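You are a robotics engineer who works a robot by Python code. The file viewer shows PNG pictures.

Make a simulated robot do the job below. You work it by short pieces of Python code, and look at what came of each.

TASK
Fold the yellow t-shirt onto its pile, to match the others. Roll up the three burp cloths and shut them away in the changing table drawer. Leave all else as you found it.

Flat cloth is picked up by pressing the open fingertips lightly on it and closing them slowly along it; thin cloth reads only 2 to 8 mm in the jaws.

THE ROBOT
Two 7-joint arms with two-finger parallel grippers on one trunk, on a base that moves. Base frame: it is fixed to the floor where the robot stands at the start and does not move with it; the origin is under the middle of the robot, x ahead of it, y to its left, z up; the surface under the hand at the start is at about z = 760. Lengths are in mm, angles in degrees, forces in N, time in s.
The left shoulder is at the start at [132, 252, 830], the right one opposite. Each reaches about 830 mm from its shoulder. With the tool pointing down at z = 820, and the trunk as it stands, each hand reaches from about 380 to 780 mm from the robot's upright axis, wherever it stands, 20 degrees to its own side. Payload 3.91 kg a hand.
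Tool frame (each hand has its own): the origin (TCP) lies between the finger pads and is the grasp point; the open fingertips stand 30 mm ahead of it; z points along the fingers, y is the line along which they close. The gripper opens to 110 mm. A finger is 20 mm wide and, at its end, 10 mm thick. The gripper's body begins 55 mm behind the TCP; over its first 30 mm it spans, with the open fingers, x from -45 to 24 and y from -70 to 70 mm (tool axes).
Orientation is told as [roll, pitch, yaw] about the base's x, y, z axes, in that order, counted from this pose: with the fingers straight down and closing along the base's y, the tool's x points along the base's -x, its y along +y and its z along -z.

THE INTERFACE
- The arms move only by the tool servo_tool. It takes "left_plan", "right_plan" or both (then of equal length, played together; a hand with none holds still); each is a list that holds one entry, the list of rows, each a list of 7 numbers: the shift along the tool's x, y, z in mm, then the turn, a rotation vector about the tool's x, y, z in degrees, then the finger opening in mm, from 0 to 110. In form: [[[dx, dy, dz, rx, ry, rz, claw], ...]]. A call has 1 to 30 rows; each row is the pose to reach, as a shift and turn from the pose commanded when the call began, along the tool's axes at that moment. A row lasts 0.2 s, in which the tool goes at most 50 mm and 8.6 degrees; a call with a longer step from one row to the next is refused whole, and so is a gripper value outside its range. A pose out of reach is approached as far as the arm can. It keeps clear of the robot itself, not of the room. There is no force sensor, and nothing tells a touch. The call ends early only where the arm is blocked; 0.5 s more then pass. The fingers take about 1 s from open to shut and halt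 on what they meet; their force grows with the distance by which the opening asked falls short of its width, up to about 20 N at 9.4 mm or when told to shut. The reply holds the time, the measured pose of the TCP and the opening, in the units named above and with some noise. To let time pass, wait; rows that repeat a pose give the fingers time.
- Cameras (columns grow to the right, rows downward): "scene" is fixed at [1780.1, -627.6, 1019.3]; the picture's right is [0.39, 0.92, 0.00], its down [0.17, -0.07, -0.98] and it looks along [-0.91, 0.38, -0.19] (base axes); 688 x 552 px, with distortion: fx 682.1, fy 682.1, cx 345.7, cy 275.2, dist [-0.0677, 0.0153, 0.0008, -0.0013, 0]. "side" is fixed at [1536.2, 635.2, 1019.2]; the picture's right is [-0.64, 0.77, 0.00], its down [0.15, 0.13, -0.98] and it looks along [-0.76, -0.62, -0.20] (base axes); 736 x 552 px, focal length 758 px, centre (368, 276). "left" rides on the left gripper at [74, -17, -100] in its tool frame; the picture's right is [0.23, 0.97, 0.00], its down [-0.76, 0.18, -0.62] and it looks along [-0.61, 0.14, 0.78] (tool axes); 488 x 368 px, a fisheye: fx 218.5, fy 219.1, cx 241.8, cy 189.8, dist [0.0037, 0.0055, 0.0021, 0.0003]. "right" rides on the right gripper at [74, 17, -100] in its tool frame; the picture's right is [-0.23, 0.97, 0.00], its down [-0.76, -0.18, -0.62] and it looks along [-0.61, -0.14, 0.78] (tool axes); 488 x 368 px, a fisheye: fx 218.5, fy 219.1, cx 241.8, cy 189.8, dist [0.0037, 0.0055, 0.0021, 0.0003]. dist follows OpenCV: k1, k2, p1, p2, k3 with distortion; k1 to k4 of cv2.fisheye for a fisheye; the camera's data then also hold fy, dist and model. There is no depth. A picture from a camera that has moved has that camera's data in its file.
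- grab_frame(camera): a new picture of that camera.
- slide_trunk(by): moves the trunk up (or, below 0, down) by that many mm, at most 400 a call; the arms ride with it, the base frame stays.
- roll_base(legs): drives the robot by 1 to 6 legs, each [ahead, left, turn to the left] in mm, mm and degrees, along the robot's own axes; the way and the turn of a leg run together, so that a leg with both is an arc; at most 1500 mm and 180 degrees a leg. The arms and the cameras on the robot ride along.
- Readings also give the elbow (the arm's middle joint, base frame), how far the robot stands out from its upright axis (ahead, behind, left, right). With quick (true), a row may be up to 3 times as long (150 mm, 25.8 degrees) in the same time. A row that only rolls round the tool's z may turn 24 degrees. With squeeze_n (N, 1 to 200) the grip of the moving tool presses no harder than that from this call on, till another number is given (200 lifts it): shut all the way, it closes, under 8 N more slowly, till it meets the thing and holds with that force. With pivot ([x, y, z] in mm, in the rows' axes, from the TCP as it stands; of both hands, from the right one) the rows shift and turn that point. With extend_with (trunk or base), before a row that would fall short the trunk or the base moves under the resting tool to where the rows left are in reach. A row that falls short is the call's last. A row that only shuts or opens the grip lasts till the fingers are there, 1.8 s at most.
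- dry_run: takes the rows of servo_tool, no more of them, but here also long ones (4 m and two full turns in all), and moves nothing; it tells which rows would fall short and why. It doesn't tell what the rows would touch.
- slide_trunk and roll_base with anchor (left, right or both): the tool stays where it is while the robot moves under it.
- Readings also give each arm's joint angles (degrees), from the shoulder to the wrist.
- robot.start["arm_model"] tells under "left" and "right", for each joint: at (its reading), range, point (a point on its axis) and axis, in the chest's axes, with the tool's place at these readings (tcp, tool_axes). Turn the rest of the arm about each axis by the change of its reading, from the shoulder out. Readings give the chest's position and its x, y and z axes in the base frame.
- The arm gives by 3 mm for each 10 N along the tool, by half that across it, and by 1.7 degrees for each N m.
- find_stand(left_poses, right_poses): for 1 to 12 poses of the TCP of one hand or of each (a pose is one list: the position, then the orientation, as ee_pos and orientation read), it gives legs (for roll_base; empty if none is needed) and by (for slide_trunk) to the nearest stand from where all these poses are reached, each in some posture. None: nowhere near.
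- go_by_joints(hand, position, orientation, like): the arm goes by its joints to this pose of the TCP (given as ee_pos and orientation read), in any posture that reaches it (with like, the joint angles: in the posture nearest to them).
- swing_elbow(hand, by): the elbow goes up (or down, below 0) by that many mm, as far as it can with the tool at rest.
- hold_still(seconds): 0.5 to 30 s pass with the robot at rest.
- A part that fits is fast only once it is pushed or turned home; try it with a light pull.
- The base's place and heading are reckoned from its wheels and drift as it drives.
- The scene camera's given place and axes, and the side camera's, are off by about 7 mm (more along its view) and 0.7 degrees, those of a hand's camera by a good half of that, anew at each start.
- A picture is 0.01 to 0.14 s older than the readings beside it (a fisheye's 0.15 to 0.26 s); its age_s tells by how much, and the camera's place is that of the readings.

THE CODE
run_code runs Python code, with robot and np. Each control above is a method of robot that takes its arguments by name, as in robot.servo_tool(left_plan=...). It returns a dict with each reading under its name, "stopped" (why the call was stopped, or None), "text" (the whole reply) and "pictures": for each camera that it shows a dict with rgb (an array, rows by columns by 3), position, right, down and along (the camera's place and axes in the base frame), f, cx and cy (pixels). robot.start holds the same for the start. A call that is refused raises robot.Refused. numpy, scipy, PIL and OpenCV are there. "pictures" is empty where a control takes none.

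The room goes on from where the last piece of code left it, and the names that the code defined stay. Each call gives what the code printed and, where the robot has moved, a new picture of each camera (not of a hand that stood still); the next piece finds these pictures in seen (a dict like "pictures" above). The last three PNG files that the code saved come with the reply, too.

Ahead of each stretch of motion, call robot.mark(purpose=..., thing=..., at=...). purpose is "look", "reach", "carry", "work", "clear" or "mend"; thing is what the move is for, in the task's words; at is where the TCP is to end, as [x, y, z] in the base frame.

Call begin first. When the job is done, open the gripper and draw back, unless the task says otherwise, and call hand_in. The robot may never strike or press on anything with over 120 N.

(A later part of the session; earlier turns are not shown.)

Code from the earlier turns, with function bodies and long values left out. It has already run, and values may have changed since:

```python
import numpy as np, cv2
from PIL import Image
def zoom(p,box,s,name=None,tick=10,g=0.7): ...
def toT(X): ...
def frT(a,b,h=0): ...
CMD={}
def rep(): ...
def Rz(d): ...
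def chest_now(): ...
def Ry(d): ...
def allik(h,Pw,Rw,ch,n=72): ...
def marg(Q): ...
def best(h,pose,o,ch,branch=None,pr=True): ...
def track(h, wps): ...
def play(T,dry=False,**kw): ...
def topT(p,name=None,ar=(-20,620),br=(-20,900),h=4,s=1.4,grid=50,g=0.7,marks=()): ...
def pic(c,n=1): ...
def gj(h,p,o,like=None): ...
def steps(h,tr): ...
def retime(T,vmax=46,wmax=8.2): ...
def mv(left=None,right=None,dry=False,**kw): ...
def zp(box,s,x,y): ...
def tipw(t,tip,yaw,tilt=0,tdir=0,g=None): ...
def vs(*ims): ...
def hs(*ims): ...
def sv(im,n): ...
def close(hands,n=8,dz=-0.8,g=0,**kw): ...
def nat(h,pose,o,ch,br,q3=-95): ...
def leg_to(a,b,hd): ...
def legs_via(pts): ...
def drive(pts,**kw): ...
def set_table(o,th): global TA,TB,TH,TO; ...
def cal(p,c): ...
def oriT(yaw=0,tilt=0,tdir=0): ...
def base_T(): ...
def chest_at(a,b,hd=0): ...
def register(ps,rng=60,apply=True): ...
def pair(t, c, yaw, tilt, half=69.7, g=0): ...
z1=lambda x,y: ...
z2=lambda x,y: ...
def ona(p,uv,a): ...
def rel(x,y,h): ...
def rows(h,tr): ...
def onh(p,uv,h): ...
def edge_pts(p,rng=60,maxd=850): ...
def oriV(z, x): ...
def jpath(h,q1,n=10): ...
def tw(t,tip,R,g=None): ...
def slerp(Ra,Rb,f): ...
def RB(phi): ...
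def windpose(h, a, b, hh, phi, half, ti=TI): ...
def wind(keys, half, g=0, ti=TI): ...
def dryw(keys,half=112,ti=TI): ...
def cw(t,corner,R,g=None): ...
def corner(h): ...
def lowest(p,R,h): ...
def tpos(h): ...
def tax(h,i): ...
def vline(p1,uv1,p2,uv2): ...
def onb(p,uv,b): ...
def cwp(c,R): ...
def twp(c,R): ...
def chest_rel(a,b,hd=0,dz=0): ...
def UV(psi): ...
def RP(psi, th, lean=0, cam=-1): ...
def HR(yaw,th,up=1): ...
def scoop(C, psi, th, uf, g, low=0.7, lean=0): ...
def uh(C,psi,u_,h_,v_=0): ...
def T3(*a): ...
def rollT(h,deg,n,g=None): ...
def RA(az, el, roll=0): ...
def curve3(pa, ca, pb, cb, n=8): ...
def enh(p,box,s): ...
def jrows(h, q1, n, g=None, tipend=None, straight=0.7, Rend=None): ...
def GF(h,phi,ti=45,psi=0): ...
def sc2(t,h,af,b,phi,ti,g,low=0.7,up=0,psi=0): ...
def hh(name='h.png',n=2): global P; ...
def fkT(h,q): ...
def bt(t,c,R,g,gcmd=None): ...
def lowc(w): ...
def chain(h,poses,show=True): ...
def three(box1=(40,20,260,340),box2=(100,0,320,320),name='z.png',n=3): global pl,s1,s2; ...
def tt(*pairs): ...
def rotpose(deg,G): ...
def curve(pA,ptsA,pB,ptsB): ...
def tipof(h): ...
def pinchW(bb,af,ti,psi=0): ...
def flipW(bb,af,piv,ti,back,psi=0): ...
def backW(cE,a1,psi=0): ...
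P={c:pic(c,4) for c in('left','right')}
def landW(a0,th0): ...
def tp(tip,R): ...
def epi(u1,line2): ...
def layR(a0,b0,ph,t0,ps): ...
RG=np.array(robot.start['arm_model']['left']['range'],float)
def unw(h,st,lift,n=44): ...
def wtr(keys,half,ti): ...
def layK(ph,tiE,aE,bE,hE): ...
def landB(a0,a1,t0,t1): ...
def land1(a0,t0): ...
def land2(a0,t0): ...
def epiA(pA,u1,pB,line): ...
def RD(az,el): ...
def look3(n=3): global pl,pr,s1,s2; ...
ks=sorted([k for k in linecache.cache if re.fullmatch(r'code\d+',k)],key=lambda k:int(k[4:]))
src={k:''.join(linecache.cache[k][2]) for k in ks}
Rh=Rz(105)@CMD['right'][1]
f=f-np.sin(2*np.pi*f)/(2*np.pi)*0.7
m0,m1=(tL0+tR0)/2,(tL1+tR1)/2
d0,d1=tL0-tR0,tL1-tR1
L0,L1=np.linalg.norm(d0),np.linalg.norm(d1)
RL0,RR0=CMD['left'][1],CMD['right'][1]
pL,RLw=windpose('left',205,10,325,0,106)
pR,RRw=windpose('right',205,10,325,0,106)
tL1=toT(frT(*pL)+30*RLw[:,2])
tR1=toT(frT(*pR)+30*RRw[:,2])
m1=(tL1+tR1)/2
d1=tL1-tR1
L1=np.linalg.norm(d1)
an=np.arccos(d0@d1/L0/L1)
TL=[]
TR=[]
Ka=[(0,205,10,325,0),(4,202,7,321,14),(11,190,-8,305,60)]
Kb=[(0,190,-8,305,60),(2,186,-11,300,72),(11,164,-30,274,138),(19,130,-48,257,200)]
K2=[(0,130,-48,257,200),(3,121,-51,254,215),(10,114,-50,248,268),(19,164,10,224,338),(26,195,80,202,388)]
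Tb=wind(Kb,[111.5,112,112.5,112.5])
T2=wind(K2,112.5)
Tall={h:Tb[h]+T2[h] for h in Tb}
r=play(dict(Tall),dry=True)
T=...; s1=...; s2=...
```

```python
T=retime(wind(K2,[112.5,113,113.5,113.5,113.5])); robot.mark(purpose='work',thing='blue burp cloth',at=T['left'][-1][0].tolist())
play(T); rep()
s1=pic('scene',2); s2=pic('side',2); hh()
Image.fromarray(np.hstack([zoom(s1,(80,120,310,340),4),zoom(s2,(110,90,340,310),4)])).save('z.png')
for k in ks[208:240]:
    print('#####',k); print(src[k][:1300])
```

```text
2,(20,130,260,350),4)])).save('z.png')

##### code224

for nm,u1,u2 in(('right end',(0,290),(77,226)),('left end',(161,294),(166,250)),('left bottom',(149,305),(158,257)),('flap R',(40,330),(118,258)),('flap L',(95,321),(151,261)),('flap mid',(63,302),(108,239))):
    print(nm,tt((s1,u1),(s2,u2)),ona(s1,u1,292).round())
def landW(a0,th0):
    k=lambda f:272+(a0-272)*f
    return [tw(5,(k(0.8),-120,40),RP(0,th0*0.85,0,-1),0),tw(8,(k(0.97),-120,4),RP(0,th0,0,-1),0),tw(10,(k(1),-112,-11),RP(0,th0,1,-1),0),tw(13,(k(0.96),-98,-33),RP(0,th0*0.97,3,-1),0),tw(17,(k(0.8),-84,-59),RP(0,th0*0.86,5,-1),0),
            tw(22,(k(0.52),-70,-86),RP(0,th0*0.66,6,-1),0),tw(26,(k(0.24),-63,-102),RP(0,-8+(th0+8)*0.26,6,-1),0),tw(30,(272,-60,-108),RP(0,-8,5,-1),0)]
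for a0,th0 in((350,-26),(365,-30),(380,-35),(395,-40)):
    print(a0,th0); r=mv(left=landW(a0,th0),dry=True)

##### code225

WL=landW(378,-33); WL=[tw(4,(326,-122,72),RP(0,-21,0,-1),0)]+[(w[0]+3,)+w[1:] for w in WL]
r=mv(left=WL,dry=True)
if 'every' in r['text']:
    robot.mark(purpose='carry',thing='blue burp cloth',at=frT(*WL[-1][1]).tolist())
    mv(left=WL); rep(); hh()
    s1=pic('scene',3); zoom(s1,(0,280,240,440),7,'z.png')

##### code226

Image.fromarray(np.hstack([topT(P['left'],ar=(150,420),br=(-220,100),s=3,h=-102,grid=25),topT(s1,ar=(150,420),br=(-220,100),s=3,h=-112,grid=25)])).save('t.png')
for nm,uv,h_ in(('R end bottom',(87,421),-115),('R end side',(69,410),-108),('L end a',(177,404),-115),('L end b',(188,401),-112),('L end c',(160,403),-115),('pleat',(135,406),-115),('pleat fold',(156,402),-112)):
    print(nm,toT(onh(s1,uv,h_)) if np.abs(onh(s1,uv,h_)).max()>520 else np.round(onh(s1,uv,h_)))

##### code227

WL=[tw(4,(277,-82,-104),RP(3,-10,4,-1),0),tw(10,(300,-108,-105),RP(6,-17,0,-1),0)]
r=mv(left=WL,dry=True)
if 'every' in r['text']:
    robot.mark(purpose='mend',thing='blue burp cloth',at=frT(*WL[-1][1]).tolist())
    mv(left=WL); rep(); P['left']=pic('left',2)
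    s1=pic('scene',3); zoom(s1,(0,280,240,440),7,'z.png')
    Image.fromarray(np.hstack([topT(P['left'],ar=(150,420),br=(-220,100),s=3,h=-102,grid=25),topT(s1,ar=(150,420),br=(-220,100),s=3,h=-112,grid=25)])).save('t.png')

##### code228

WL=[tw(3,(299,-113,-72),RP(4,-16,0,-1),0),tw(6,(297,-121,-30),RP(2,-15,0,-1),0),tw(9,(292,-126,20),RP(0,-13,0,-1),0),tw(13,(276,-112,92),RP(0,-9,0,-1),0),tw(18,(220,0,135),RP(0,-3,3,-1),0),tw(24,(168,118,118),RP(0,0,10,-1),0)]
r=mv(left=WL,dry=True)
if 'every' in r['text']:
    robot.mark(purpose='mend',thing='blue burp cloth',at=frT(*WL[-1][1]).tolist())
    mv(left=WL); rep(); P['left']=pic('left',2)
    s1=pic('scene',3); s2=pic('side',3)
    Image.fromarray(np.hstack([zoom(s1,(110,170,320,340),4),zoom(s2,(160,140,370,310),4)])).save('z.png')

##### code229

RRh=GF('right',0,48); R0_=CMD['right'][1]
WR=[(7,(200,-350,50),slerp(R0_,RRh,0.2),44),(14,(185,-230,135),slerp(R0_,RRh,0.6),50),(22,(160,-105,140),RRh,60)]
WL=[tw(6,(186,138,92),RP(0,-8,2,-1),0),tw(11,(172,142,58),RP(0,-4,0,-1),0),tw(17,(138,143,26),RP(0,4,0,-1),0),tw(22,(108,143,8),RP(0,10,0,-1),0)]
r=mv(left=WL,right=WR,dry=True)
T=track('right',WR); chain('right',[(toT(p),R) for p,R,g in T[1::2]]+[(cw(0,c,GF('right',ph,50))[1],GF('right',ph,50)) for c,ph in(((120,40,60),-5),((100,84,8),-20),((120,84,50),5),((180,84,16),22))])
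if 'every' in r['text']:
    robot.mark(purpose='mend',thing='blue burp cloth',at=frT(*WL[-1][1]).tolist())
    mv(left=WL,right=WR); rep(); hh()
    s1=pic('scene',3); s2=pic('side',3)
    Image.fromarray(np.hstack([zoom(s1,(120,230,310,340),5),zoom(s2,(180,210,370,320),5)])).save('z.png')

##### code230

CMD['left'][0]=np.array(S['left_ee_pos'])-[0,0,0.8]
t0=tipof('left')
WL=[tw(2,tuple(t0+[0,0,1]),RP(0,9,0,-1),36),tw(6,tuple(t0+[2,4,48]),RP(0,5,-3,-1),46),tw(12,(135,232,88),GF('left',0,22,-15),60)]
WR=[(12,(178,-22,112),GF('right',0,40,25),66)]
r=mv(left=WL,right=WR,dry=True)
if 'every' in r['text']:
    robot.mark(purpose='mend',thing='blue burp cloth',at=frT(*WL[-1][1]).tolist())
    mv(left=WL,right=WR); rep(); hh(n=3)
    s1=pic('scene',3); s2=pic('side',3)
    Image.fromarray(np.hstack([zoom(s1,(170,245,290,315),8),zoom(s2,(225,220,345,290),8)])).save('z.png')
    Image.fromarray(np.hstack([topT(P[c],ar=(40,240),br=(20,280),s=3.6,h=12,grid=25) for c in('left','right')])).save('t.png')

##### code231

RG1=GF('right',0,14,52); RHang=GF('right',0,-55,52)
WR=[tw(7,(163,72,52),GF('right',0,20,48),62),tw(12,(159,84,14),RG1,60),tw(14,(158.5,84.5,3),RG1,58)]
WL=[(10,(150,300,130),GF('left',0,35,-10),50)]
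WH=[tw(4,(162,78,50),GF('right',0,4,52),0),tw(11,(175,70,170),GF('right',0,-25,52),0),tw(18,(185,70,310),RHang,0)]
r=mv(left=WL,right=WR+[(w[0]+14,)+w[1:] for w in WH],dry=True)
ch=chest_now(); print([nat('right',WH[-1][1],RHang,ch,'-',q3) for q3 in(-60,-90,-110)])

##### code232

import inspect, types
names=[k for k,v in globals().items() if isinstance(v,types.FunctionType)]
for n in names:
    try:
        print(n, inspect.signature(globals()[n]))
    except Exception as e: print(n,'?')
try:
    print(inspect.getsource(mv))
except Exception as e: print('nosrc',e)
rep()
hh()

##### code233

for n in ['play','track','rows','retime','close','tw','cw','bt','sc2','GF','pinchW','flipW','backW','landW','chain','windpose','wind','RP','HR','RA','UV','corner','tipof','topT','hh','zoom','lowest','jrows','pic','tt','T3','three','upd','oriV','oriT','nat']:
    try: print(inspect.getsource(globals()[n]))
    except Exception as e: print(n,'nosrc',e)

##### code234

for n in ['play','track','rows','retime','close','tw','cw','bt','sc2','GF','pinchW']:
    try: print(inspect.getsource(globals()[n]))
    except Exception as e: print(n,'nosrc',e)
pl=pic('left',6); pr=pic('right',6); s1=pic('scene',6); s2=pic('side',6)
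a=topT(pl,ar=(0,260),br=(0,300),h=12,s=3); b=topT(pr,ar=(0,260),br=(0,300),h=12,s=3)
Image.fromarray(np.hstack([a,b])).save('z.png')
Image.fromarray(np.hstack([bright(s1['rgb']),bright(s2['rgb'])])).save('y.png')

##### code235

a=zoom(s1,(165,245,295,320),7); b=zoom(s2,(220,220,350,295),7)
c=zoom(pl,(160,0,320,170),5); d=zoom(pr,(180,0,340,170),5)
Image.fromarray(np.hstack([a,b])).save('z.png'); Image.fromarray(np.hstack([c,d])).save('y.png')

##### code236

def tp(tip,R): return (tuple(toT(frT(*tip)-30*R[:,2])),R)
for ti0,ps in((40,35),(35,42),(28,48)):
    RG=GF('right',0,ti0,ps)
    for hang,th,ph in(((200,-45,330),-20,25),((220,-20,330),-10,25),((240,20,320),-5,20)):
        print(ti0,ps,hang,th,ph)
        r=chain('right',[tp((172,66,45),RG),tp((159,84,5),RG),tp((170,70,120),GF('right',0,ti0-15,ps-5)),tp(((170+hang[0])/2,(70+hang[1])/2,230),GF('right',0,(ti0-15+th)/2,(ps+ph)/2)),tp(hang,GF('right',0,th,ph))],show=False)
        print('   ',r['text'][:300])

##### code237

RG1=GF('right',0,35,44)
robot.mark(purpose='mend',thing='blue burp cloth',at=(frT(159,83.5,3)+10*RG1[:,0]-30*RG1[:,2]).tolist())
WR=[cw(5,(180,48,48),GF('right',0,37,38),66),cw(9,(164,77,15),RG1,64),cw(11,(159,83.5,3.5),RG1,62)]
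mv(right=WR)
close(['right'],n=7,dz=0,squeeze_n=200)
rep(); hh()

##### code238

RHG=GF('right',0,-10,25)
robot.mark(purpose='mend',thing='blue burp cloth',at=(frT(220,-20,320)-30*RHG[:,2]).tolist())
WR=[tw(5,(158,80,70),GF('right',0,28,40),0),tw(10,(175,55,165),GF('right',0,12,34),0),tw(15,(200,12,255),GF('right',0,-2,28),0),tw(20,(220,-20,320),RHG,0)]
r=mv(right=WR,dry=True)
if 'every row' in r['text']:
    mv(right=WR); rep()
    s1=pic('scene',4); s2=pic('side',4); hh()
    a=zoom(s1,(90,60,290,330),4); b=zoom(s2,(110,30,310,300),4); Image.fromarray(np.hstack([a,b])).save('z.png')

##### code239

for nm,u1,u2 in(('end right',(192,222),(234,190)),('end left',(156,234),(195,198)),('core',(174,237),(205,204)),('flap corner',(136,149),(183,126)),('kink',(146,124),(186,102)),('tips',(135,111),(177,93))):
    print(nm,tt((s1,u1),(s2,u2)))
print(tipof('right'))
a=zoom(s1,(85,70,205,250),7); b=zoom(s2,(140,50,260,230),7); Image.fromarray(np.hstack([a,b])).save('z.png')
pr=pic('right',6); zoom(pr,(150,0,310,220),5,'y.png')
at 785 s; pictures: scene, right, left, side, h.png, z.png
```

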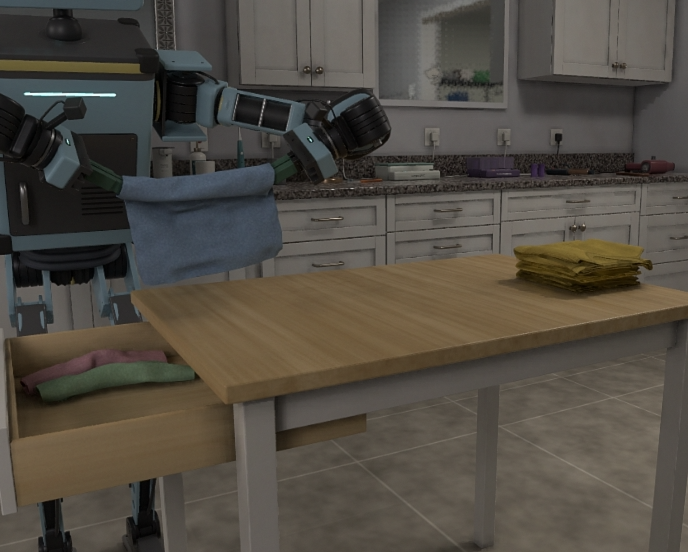

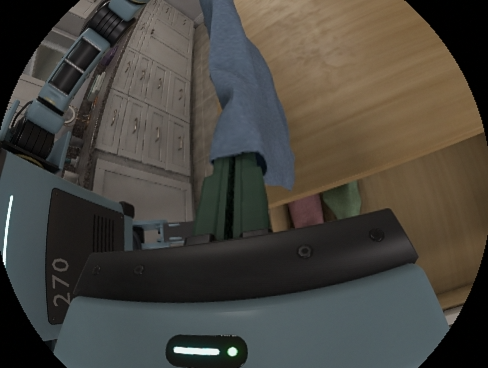

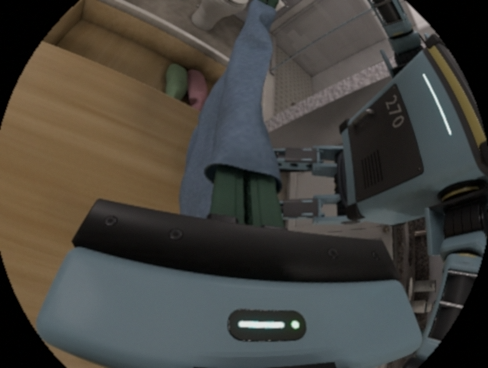

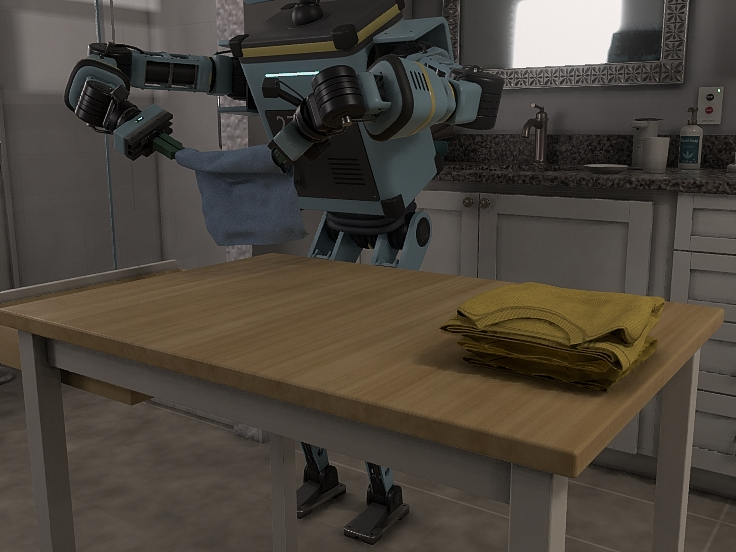

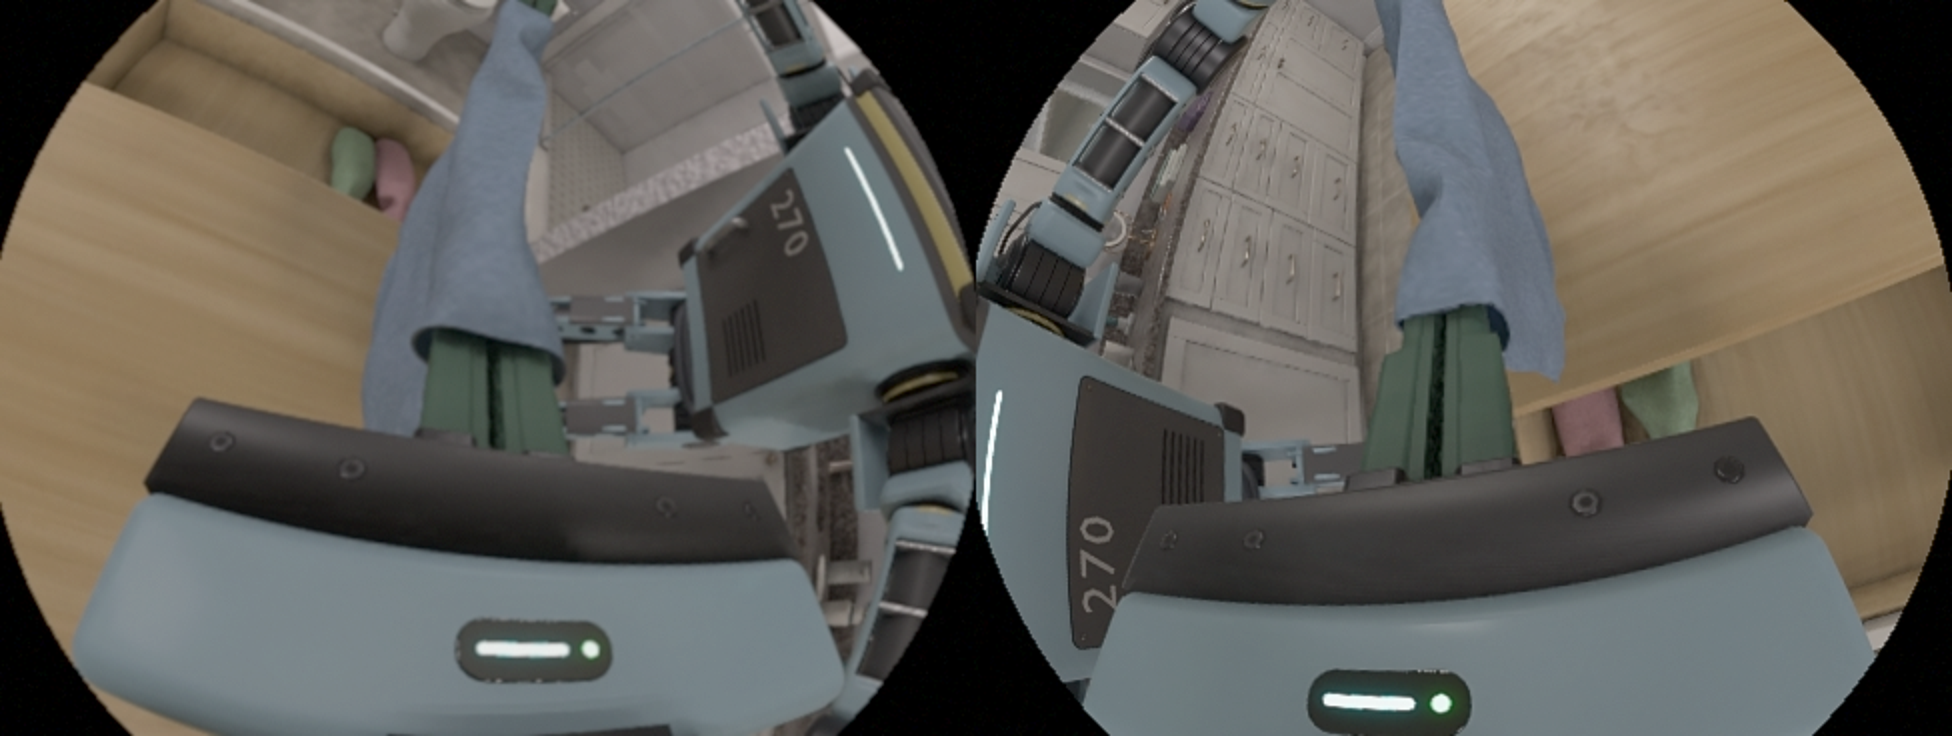

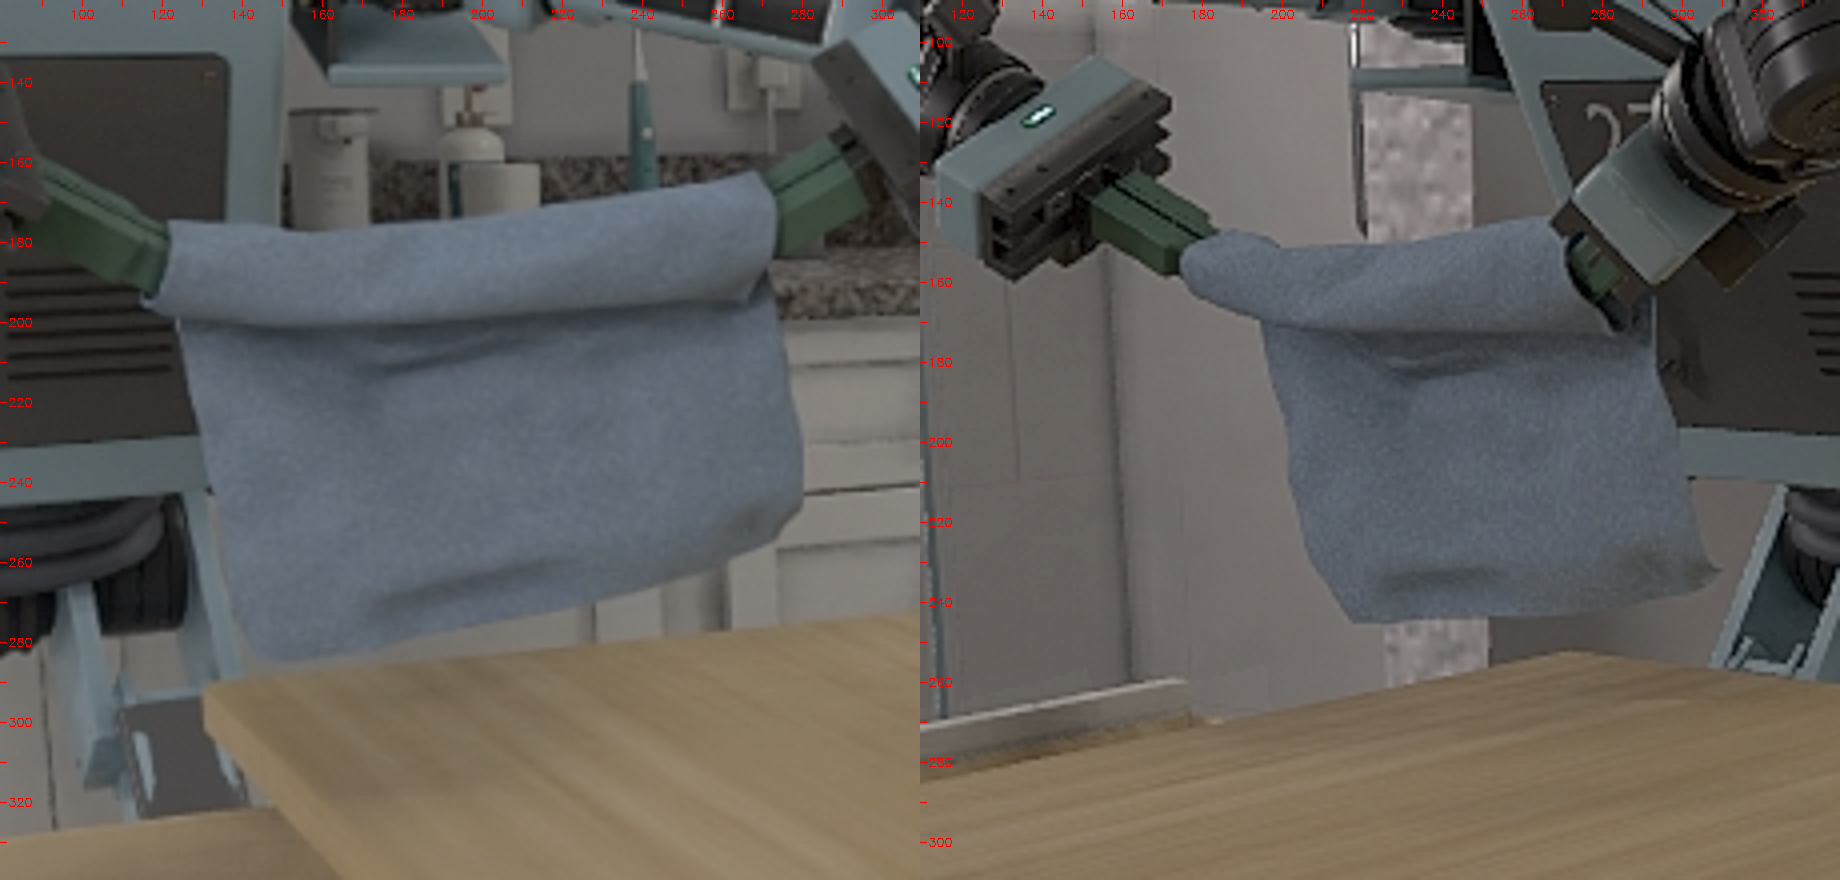

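```python
rep()
print(tt((s1,(149,284)),(s2,(218,245))),tt((s1,(275,254)),(s2,(309,232))))
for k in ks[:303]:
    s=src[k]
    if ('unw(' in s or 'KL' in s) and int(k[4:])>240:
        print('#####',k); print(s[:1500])
```

```text
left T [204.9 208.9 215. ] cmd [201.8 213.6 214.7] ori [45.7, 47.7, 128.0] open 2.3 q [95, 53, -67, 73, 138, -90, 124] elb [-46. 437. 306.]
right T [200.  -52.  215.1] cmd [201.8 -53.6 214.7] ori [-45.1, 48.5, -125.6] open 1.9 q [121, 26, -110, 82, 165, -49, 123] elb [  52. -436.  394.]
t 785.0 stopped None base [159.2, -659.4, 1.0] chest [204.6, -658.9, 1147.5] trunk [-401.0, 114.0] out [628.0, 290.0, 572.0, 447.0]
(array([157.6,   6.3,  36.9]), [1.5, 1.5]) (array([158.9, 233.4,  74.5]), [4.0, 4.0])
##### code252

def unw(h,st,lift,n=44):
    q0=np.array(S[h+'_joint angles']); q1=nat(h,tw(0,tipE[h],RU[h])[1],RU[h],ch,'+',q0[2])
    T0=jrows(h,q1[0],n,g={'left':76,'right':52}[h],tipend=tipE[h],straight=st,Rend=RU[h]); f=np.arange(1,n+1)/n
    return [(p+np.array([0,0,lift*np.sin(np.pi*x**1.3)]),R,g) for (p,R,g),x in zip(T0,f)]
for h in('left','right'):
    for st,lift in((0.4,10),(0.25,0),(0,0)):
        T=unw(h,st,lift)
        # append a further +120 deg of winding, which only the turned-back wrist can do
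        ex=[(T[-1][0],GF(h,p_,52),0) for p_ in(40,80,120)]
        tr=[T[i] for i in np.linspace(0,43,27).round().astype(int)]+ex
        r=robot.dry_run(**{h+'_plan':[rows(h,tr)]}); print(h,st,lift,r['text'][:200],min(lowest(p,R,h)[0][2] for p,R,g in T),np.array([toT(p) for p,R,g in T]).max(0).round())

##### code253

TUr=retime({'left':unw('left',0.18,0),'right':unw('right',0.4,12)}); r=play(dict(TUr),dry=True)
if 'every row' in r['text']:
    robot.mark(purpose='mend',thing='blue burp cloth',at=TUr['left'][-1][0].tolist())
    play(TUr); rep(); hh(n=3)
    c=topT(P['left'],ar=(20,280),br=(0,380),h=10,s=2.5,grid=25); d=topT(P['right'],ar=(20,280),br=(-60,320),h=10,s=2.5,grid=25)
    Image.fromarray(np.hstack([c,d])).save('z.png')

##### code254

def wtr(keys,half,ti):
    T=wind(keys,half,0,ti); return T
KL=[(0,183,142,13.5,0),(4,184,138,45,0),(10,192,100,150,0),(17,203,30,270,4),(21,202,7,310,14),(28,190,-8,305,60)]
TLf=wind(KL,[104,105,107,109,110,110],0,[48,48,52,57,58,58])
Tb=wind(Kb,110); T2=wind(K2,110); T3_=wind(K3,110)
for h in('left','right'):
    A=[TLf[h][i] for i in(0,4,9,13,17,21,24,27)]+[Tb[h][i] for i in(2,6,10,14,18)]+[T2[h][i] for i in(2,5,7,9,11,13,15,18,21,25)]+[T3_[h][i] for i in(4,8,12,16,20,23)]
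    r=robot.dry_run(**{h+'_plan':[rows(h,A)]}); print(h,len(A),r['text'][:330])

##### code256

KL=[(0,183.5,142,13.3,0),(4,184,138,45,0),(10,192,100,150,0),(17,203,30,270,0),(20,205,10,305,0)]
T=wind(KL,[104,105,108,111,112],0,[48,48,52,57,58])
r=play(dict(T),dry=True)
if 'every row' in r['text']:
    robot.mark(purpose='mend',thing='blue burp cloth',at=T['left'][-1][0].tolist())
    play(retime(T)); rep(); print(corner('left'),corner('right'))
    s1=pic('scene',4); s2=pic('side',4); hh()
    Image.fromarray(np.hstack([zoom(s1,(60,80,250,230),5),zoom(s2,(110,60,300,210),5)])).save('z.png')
at 785 s; pictures: none, as the robot has not moved
```

```python
print(RG)
ch=chest_now()
for a_ in(90,110,130,150,183):
    for h,b_ in(('left',250),('right',40)):
        o=[]
        for ph in(0,-20,-35):
            R=GF(h,ph,48); 
            try: q=nat(h,cw(0,(a_,b_,3.5),R)[1],R,ch,'+',{'left':-45,'right':-85}[h]); o.append(q)
            except Exception as e: o.append(str(e)[:20])
        print(a_,h,o)
for aE,aT in((100,262),(115,275),(130,290),(150,310)):
  for bc in(148,140):
    K3=[(0,195,80,202,388),(5,(195+aT)/2+8,bc-28,212,387),(9,aT,bc-3,192,386),(12,aT-24,bc,154,386),(16,aE+86,bc,106,386),(20,aE+40,bc,61,386),(24,aE,bc,23,386)]
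    T3_=wind(K3,113.5); r=robot.dry_run(**{h+'_plan':[rows(h,T3_[h])] for h in T3_}); print(aE,aT,bc,r['text'][:260])
```

```text
[[ -66.  170.]
 [ -23.  147.]
 [-147.  147.]
 [   2.  144.]
 [-164.  164.]
 [-115.  115.]
 [-172.  172.]]
90 left [([49, 70, -45, 97, -61, 62, -89], 46), ([41, 77, -46, 106, -53, 40, -111], 38), ([33, 80, -46, 109, -36, 27, -140], 31)]
90 right [([81, 21, -85, 99, -110, 40, -19], 44), ([75, 23, -85, 108, -143, 40, -10], 21), ([68, 23, -85, 111, -165, 40, -8], -1)]
110 left [([51, 66, -43, 93, -64, 65, -88], 49), ([43, 74, -44, 102, -56, 44, -108], 41), ([35, 77, -43, 106, -43, 30, -133], 38)]
110 right [([82, 20, -85, 95, -105, 40, -24], 43), ([76, 22, -85, 104, -138, 39, -14], 25), ([70, 23, -84, 108, -162, 38, -10], 2)]
130 left [([55, 63, -45, 89, -64, 68, -88], 47), ([48, 71, -46, 99, -58, 46, -107], 45), ([40, 74, -46, 102, -45, 32, -130], 41)]
130 right [([83, 19, -84, 91, -101, 40, -29], 42), ([79, 22, -86, 101, -134, 36, -16], 29), ([73, 22, -85, 105, -159, 36, -10], 5)]
150 left [([59, 60, -46, 84, -65, 70, -88], 44), ([49, 67, -44, 95, -61, 50, -105], 49), ([42, 71, -44, 99, -50, 36, -126], 45)]
150 right [([85, 18, -86, 87, -95, 39, -34], 40), ([80, 21, -85, 97, -129, 35, -21], 34), ([75, 22, -85, 101, -155, 34, -13], 9)]
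183 left [([62, 54, -44, 76, -69, 75, -89], 39), ([55, 62, -46, 88, -63, 54, -105], 56), ([48, 66, -45, 93, -54, 40, -123], 48)]
183 right [([87, 15, -85, 78, -87, 40, -42], 38), ([82, 19, -85, 90, -120, 33, -29], 41), ([78, 20, -86, 95, -148, 30, -17], 15)]
100 262 148 every row is in reach
100 262 140 every row is in reach
115 275 148 every row is in reach
115 275 140 every row is in reach
130 290 148 left hand would fall short: row 8, 9, 10, 11 (row 8: joint 6 at its end (1 is at the shoulder); short by 11.0 mm and 0.0 degrees; another posture of the arm reaches the last pose; with extend_with the robot looks for a place from which the rows are in reach)
130 290 140 left hand would fall short: row 8, 9, 10, 11 (row 8: joint 6 at its end (1 is at the shoulder); short by 8.0 mm and 0.0 degrees; another posture of the arm reaches the last pose; with extend_with the robot looks for a place from which the rows are in reach)
150 310 148 left hand would fall short: row 7, 8, 9, 10, 11, 12, 13 (row 7: joint 6 at its end (1 is at the shoulder); short by 14.0 mm and 0.0 degrees; another posture of the arm reaches the last pose; with extend_with the robot looks for a place from which the rows are 
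150 310 140 left hand would fall short: row 7, 8, 9, 10, 11, 12, 13 (row 7: joint 6 at its end (1 is at the shoulder); short by 10.0 mm and 0.0 degrees; another posture of the arm reaches the last pose; with extend_with the robot looks for a place from which the rows are
at 787 s; pictures: scene, side
```

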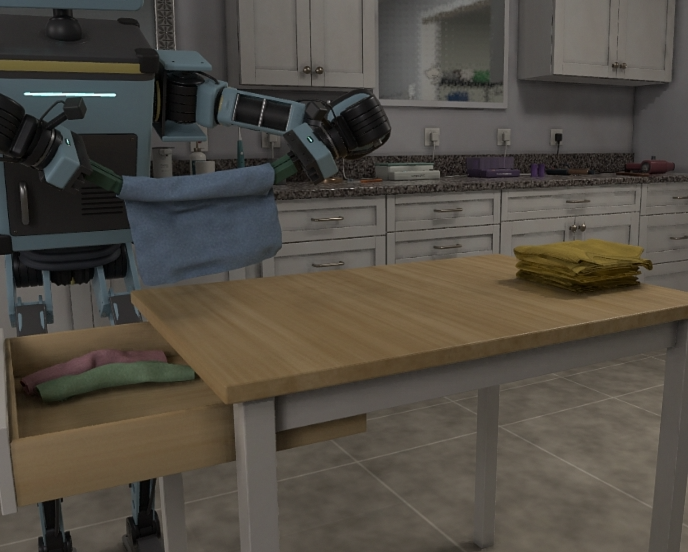

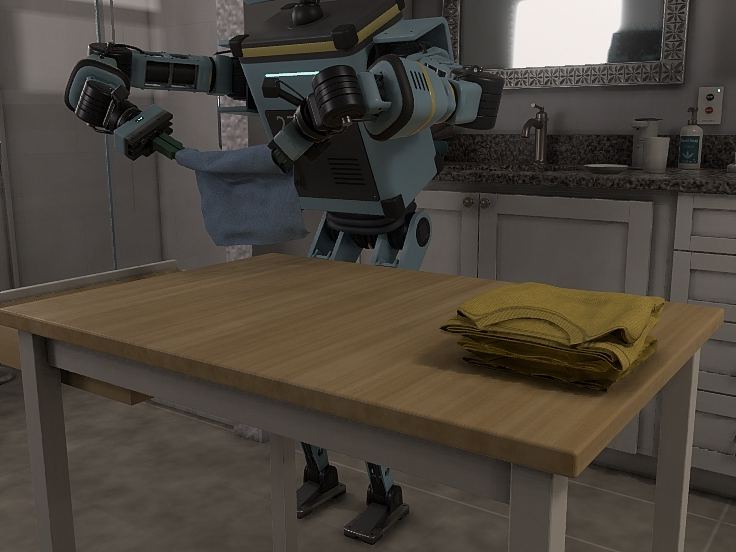

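```python
aE,aT,bc=120,276,146
K3=[(0,195,80,202,388),(5,(195+aT)/2+8,bc-28,212,387),(9,aT,bc-3,192,386),(12,aT-20,bc,154,386),(16,aE+86,bc,106,386),(20,aE+40,bc,61,386),(24,aE+6,bc,29,386),(26,aE,bc,22,386)]
T3_=wind(K3,113.5); r=play(dict(T3_),dry=True)
for h in T3_: print(lowest(*T3_[h][-1][:2],h))
if 'every' in r['text']:
    robot.mark(purpose='work',thing='blue burp cloth',at=T3_['left'][-1][0].tolist())
    play(retime(T3_)); rep(); print(corner('left'),corner('right'))
    s1=pic('scene',2); s2=pic('side',2); hh()
    Image.fromarray(np.hstack([zoom(s1,(130,230,320,340),5),zoom(s2,(170,210,360,320),5)])).save('z.png')
    Image.fromarray(np.hstack([topT(P[c],ar=(20,340),br=(-40,340),s=2.4,h=2) for c in('left','right')])).save('t.png')
```

```text
left rows 26 max step 18.2 mm 0.3 deg
right rows 26 max step 18.2 mm 0.3 deg
every row is in reach
(array([126., 260.,   8.]), (-10, -12, 30))
(array([126.,  32.,   8.]), (-10, 12, 30))
left T [126.8 278.1  36.2] cmd [126.3 279.6  34.9] ori [43.4, 49.0, 126.5] open 2.3 q [85, 60, -87, 70, 146, -80, 93] elb [-96. 463. 275.]
right T [125.3  13.5  35.3] cmd [126.3  12.4  34.9] ori [-42.2, 50.0, -123.2] open 1.9 q [89, 20, -93, 81, 129, -39, 129] elb [  25. -402.  219.]
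t 793.3 stopped None base [159.2, -659.4, 1.0] chest [205.3, -657.7, 1144.6] trunk [-401.0, 114.0] out [551.0, 291.0, 600.0, 404.0]
[115.7 258.1  14.4] [114.7  33.6  13.4]
at 793 s; pictures: scene, right, left, side, h.png, z.png, t.png
```

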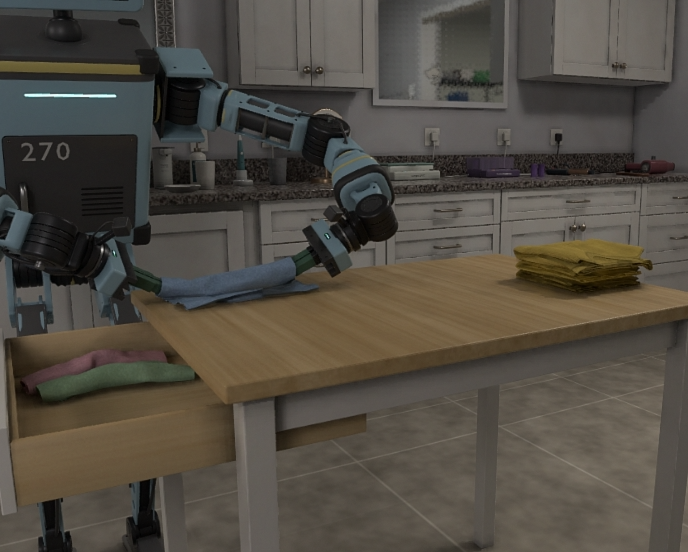

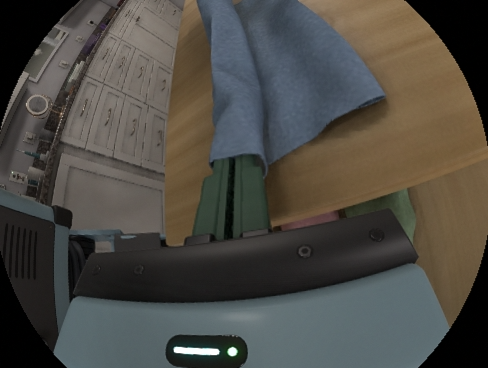

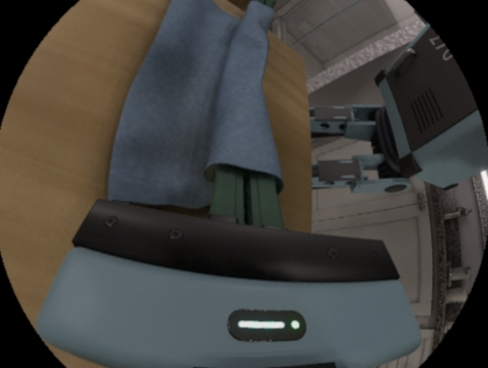

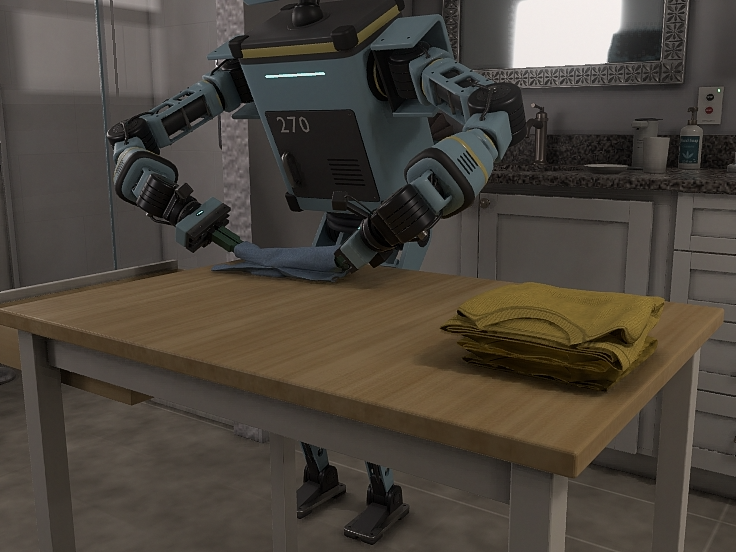

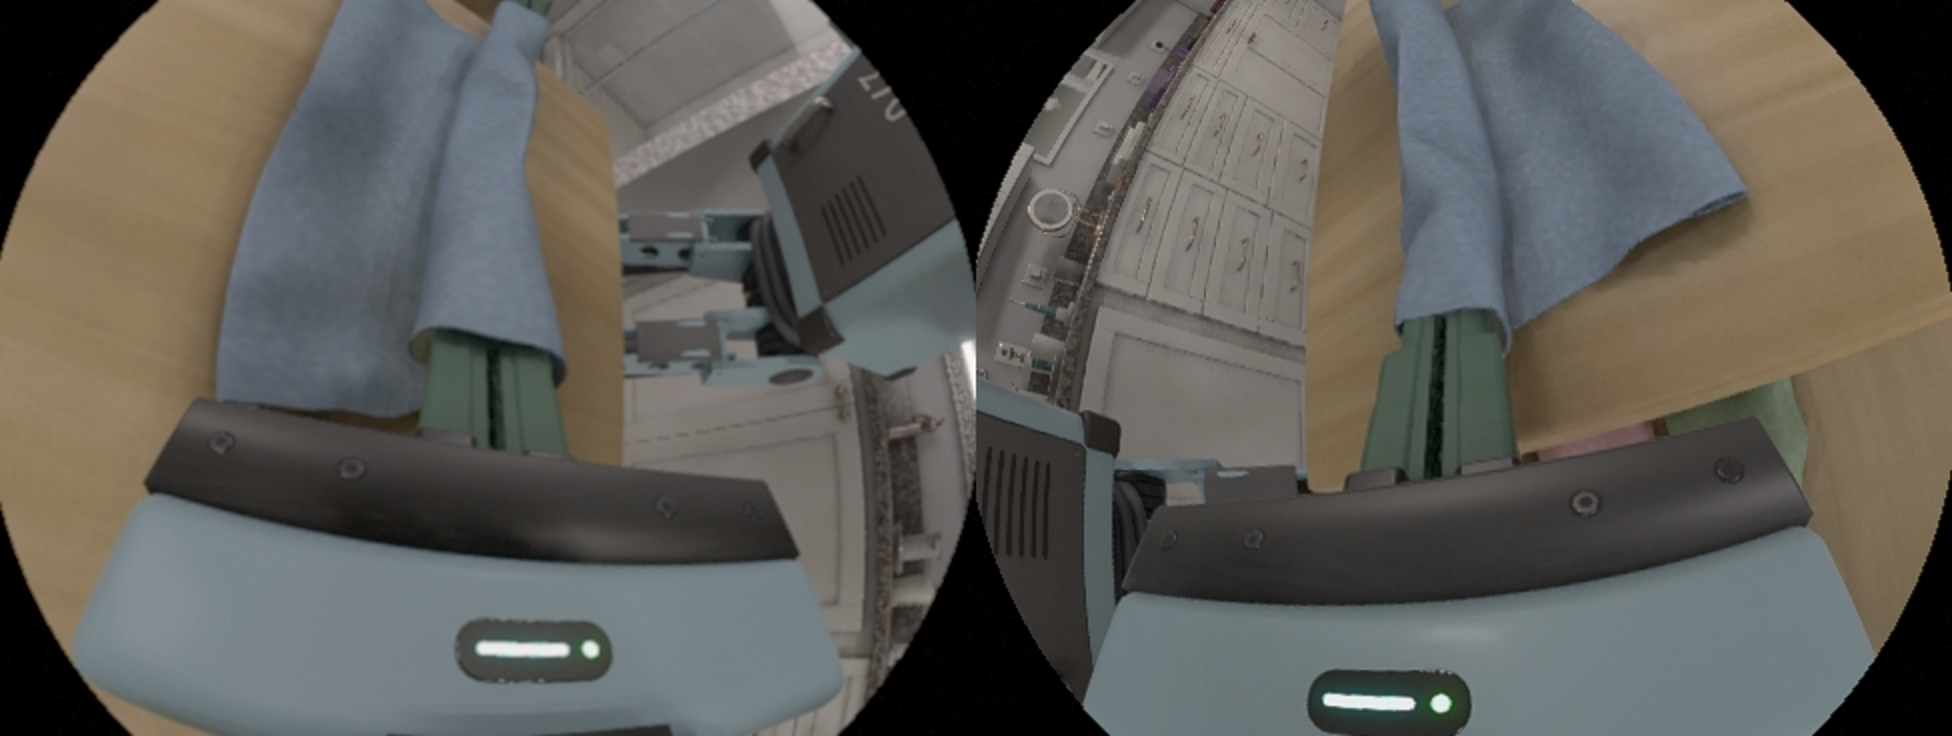

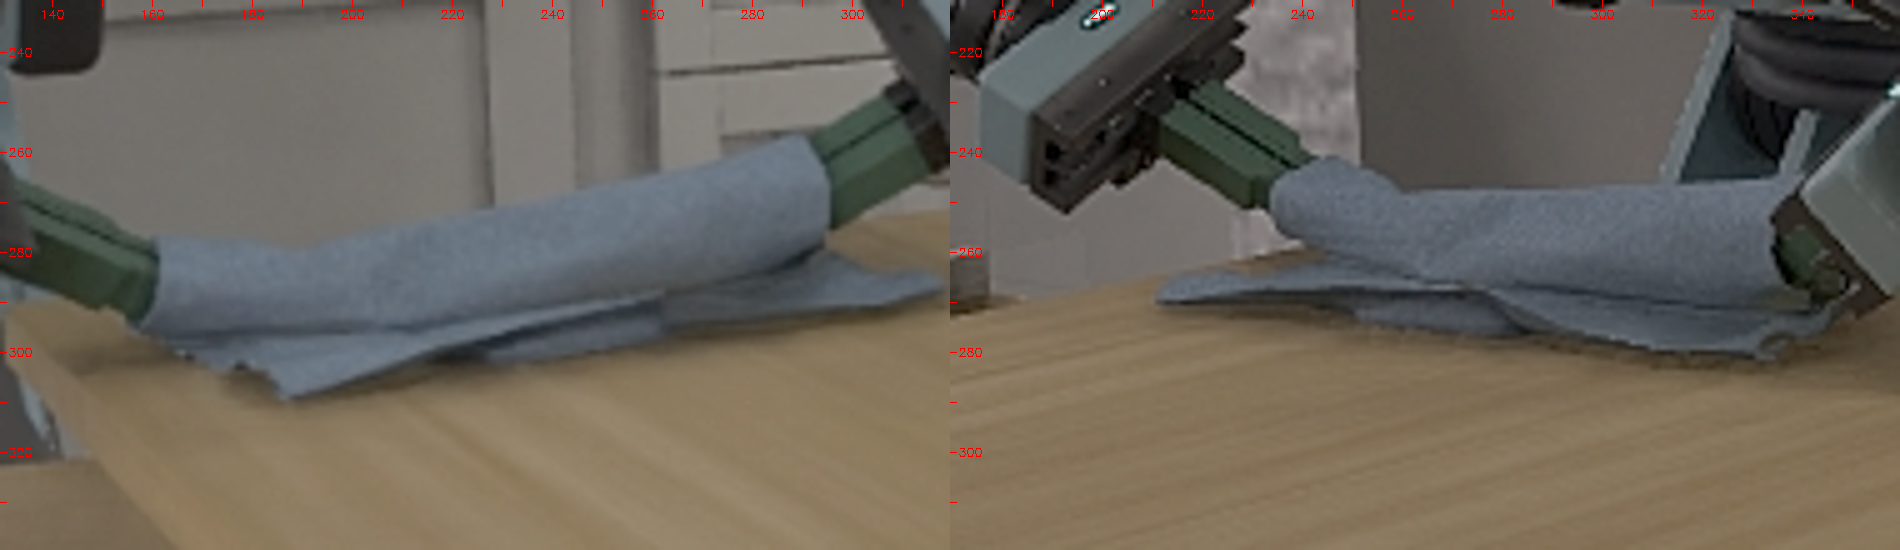

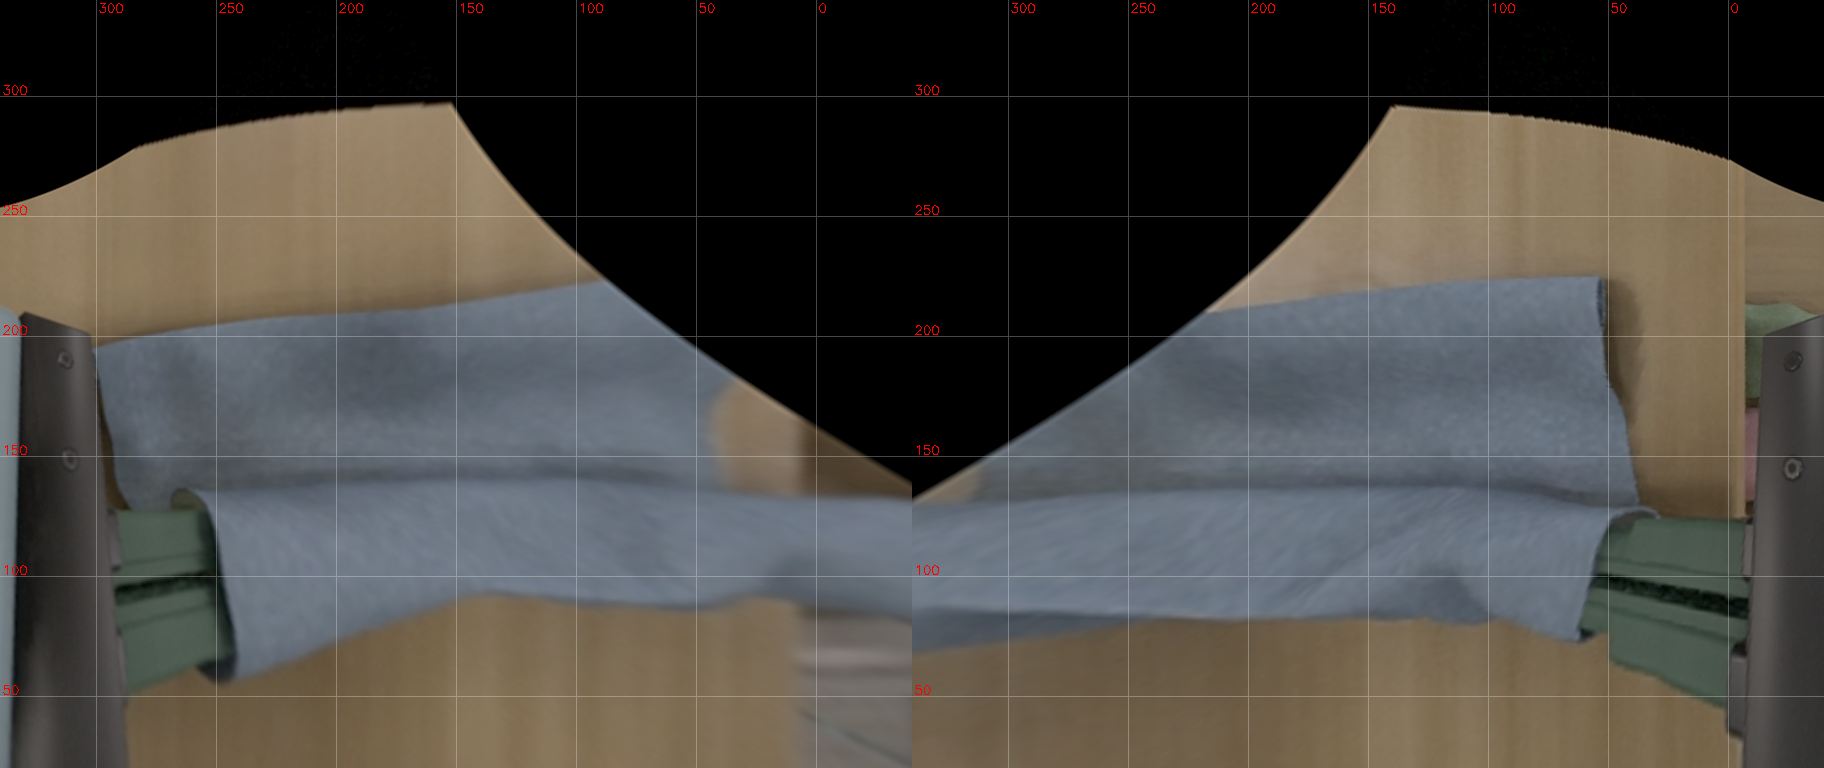

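```python
cL=np.array([115.6,259.5,13.0]); cR=np.array([115.6,32.5,13.0]); v_=np.array([0,1.,0])
print(toT(CMD['left'][0]+30*CMD['left'][1][:,2]-10*CMD['left'][1][:,0]))
WL2=[cw(1,tuple(cL),GF('left',26,58),6),cw(3,tuple(cL+v_*6+[0,0,-0.5]),GF('left',26,58),6.5),cw(8,tuple(cL+v_*32+[0,0,3]),GF('left',25,55),7),cw(11,tuple(cL+v_*46+[0,0,9]),GF('left',22,52),7)]
r=mv(left=WL2,dry=True)
if 'every' in r['text']:
    robot.mark(purpose='clear',thing='blue burp cloth',at=frT(*WL2[-1][1]).tolist())
    mv(left=WL2); rep()
    s1=pic('scene',2); s2=pic('side',2); hh()
    Image.fromarray(np.hstack([zoom(s1,(140,230,330,340),5),zoom(s2,(190,210,380,320),5)])).save('z.png')
```

```text
[115.6 259.5  13. ]
left rows 11 max step 5.7 mm 1.7 deg
every row is in reach
left T [127.2 321.5  47.3] cmd [125.5 323.   46.4] ori [34.2, 46.1, 117.3] open 6.4 q [89, 63, -89, 69, 141, -83, 91] elb [-103.  472.  294.]
right T [125.4  13.2  35.4] cmd [126.3  12.4  34.9] ori [-42.2, 50.0, -123.2] open 1.9 q [88, 20, -93, 81, 129, -39, 129] elb [  25. -402.  219.]
t 796.0 stopped None base [159.1, -659.4, 1.0] chest [205.2, -658.0, 1145.0] trunk [-401.0, 114.0] out [550.0, 291.0, 625.0, 404.0]
at 796 s; pictures: scene, left, side, h.png, z.png
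```

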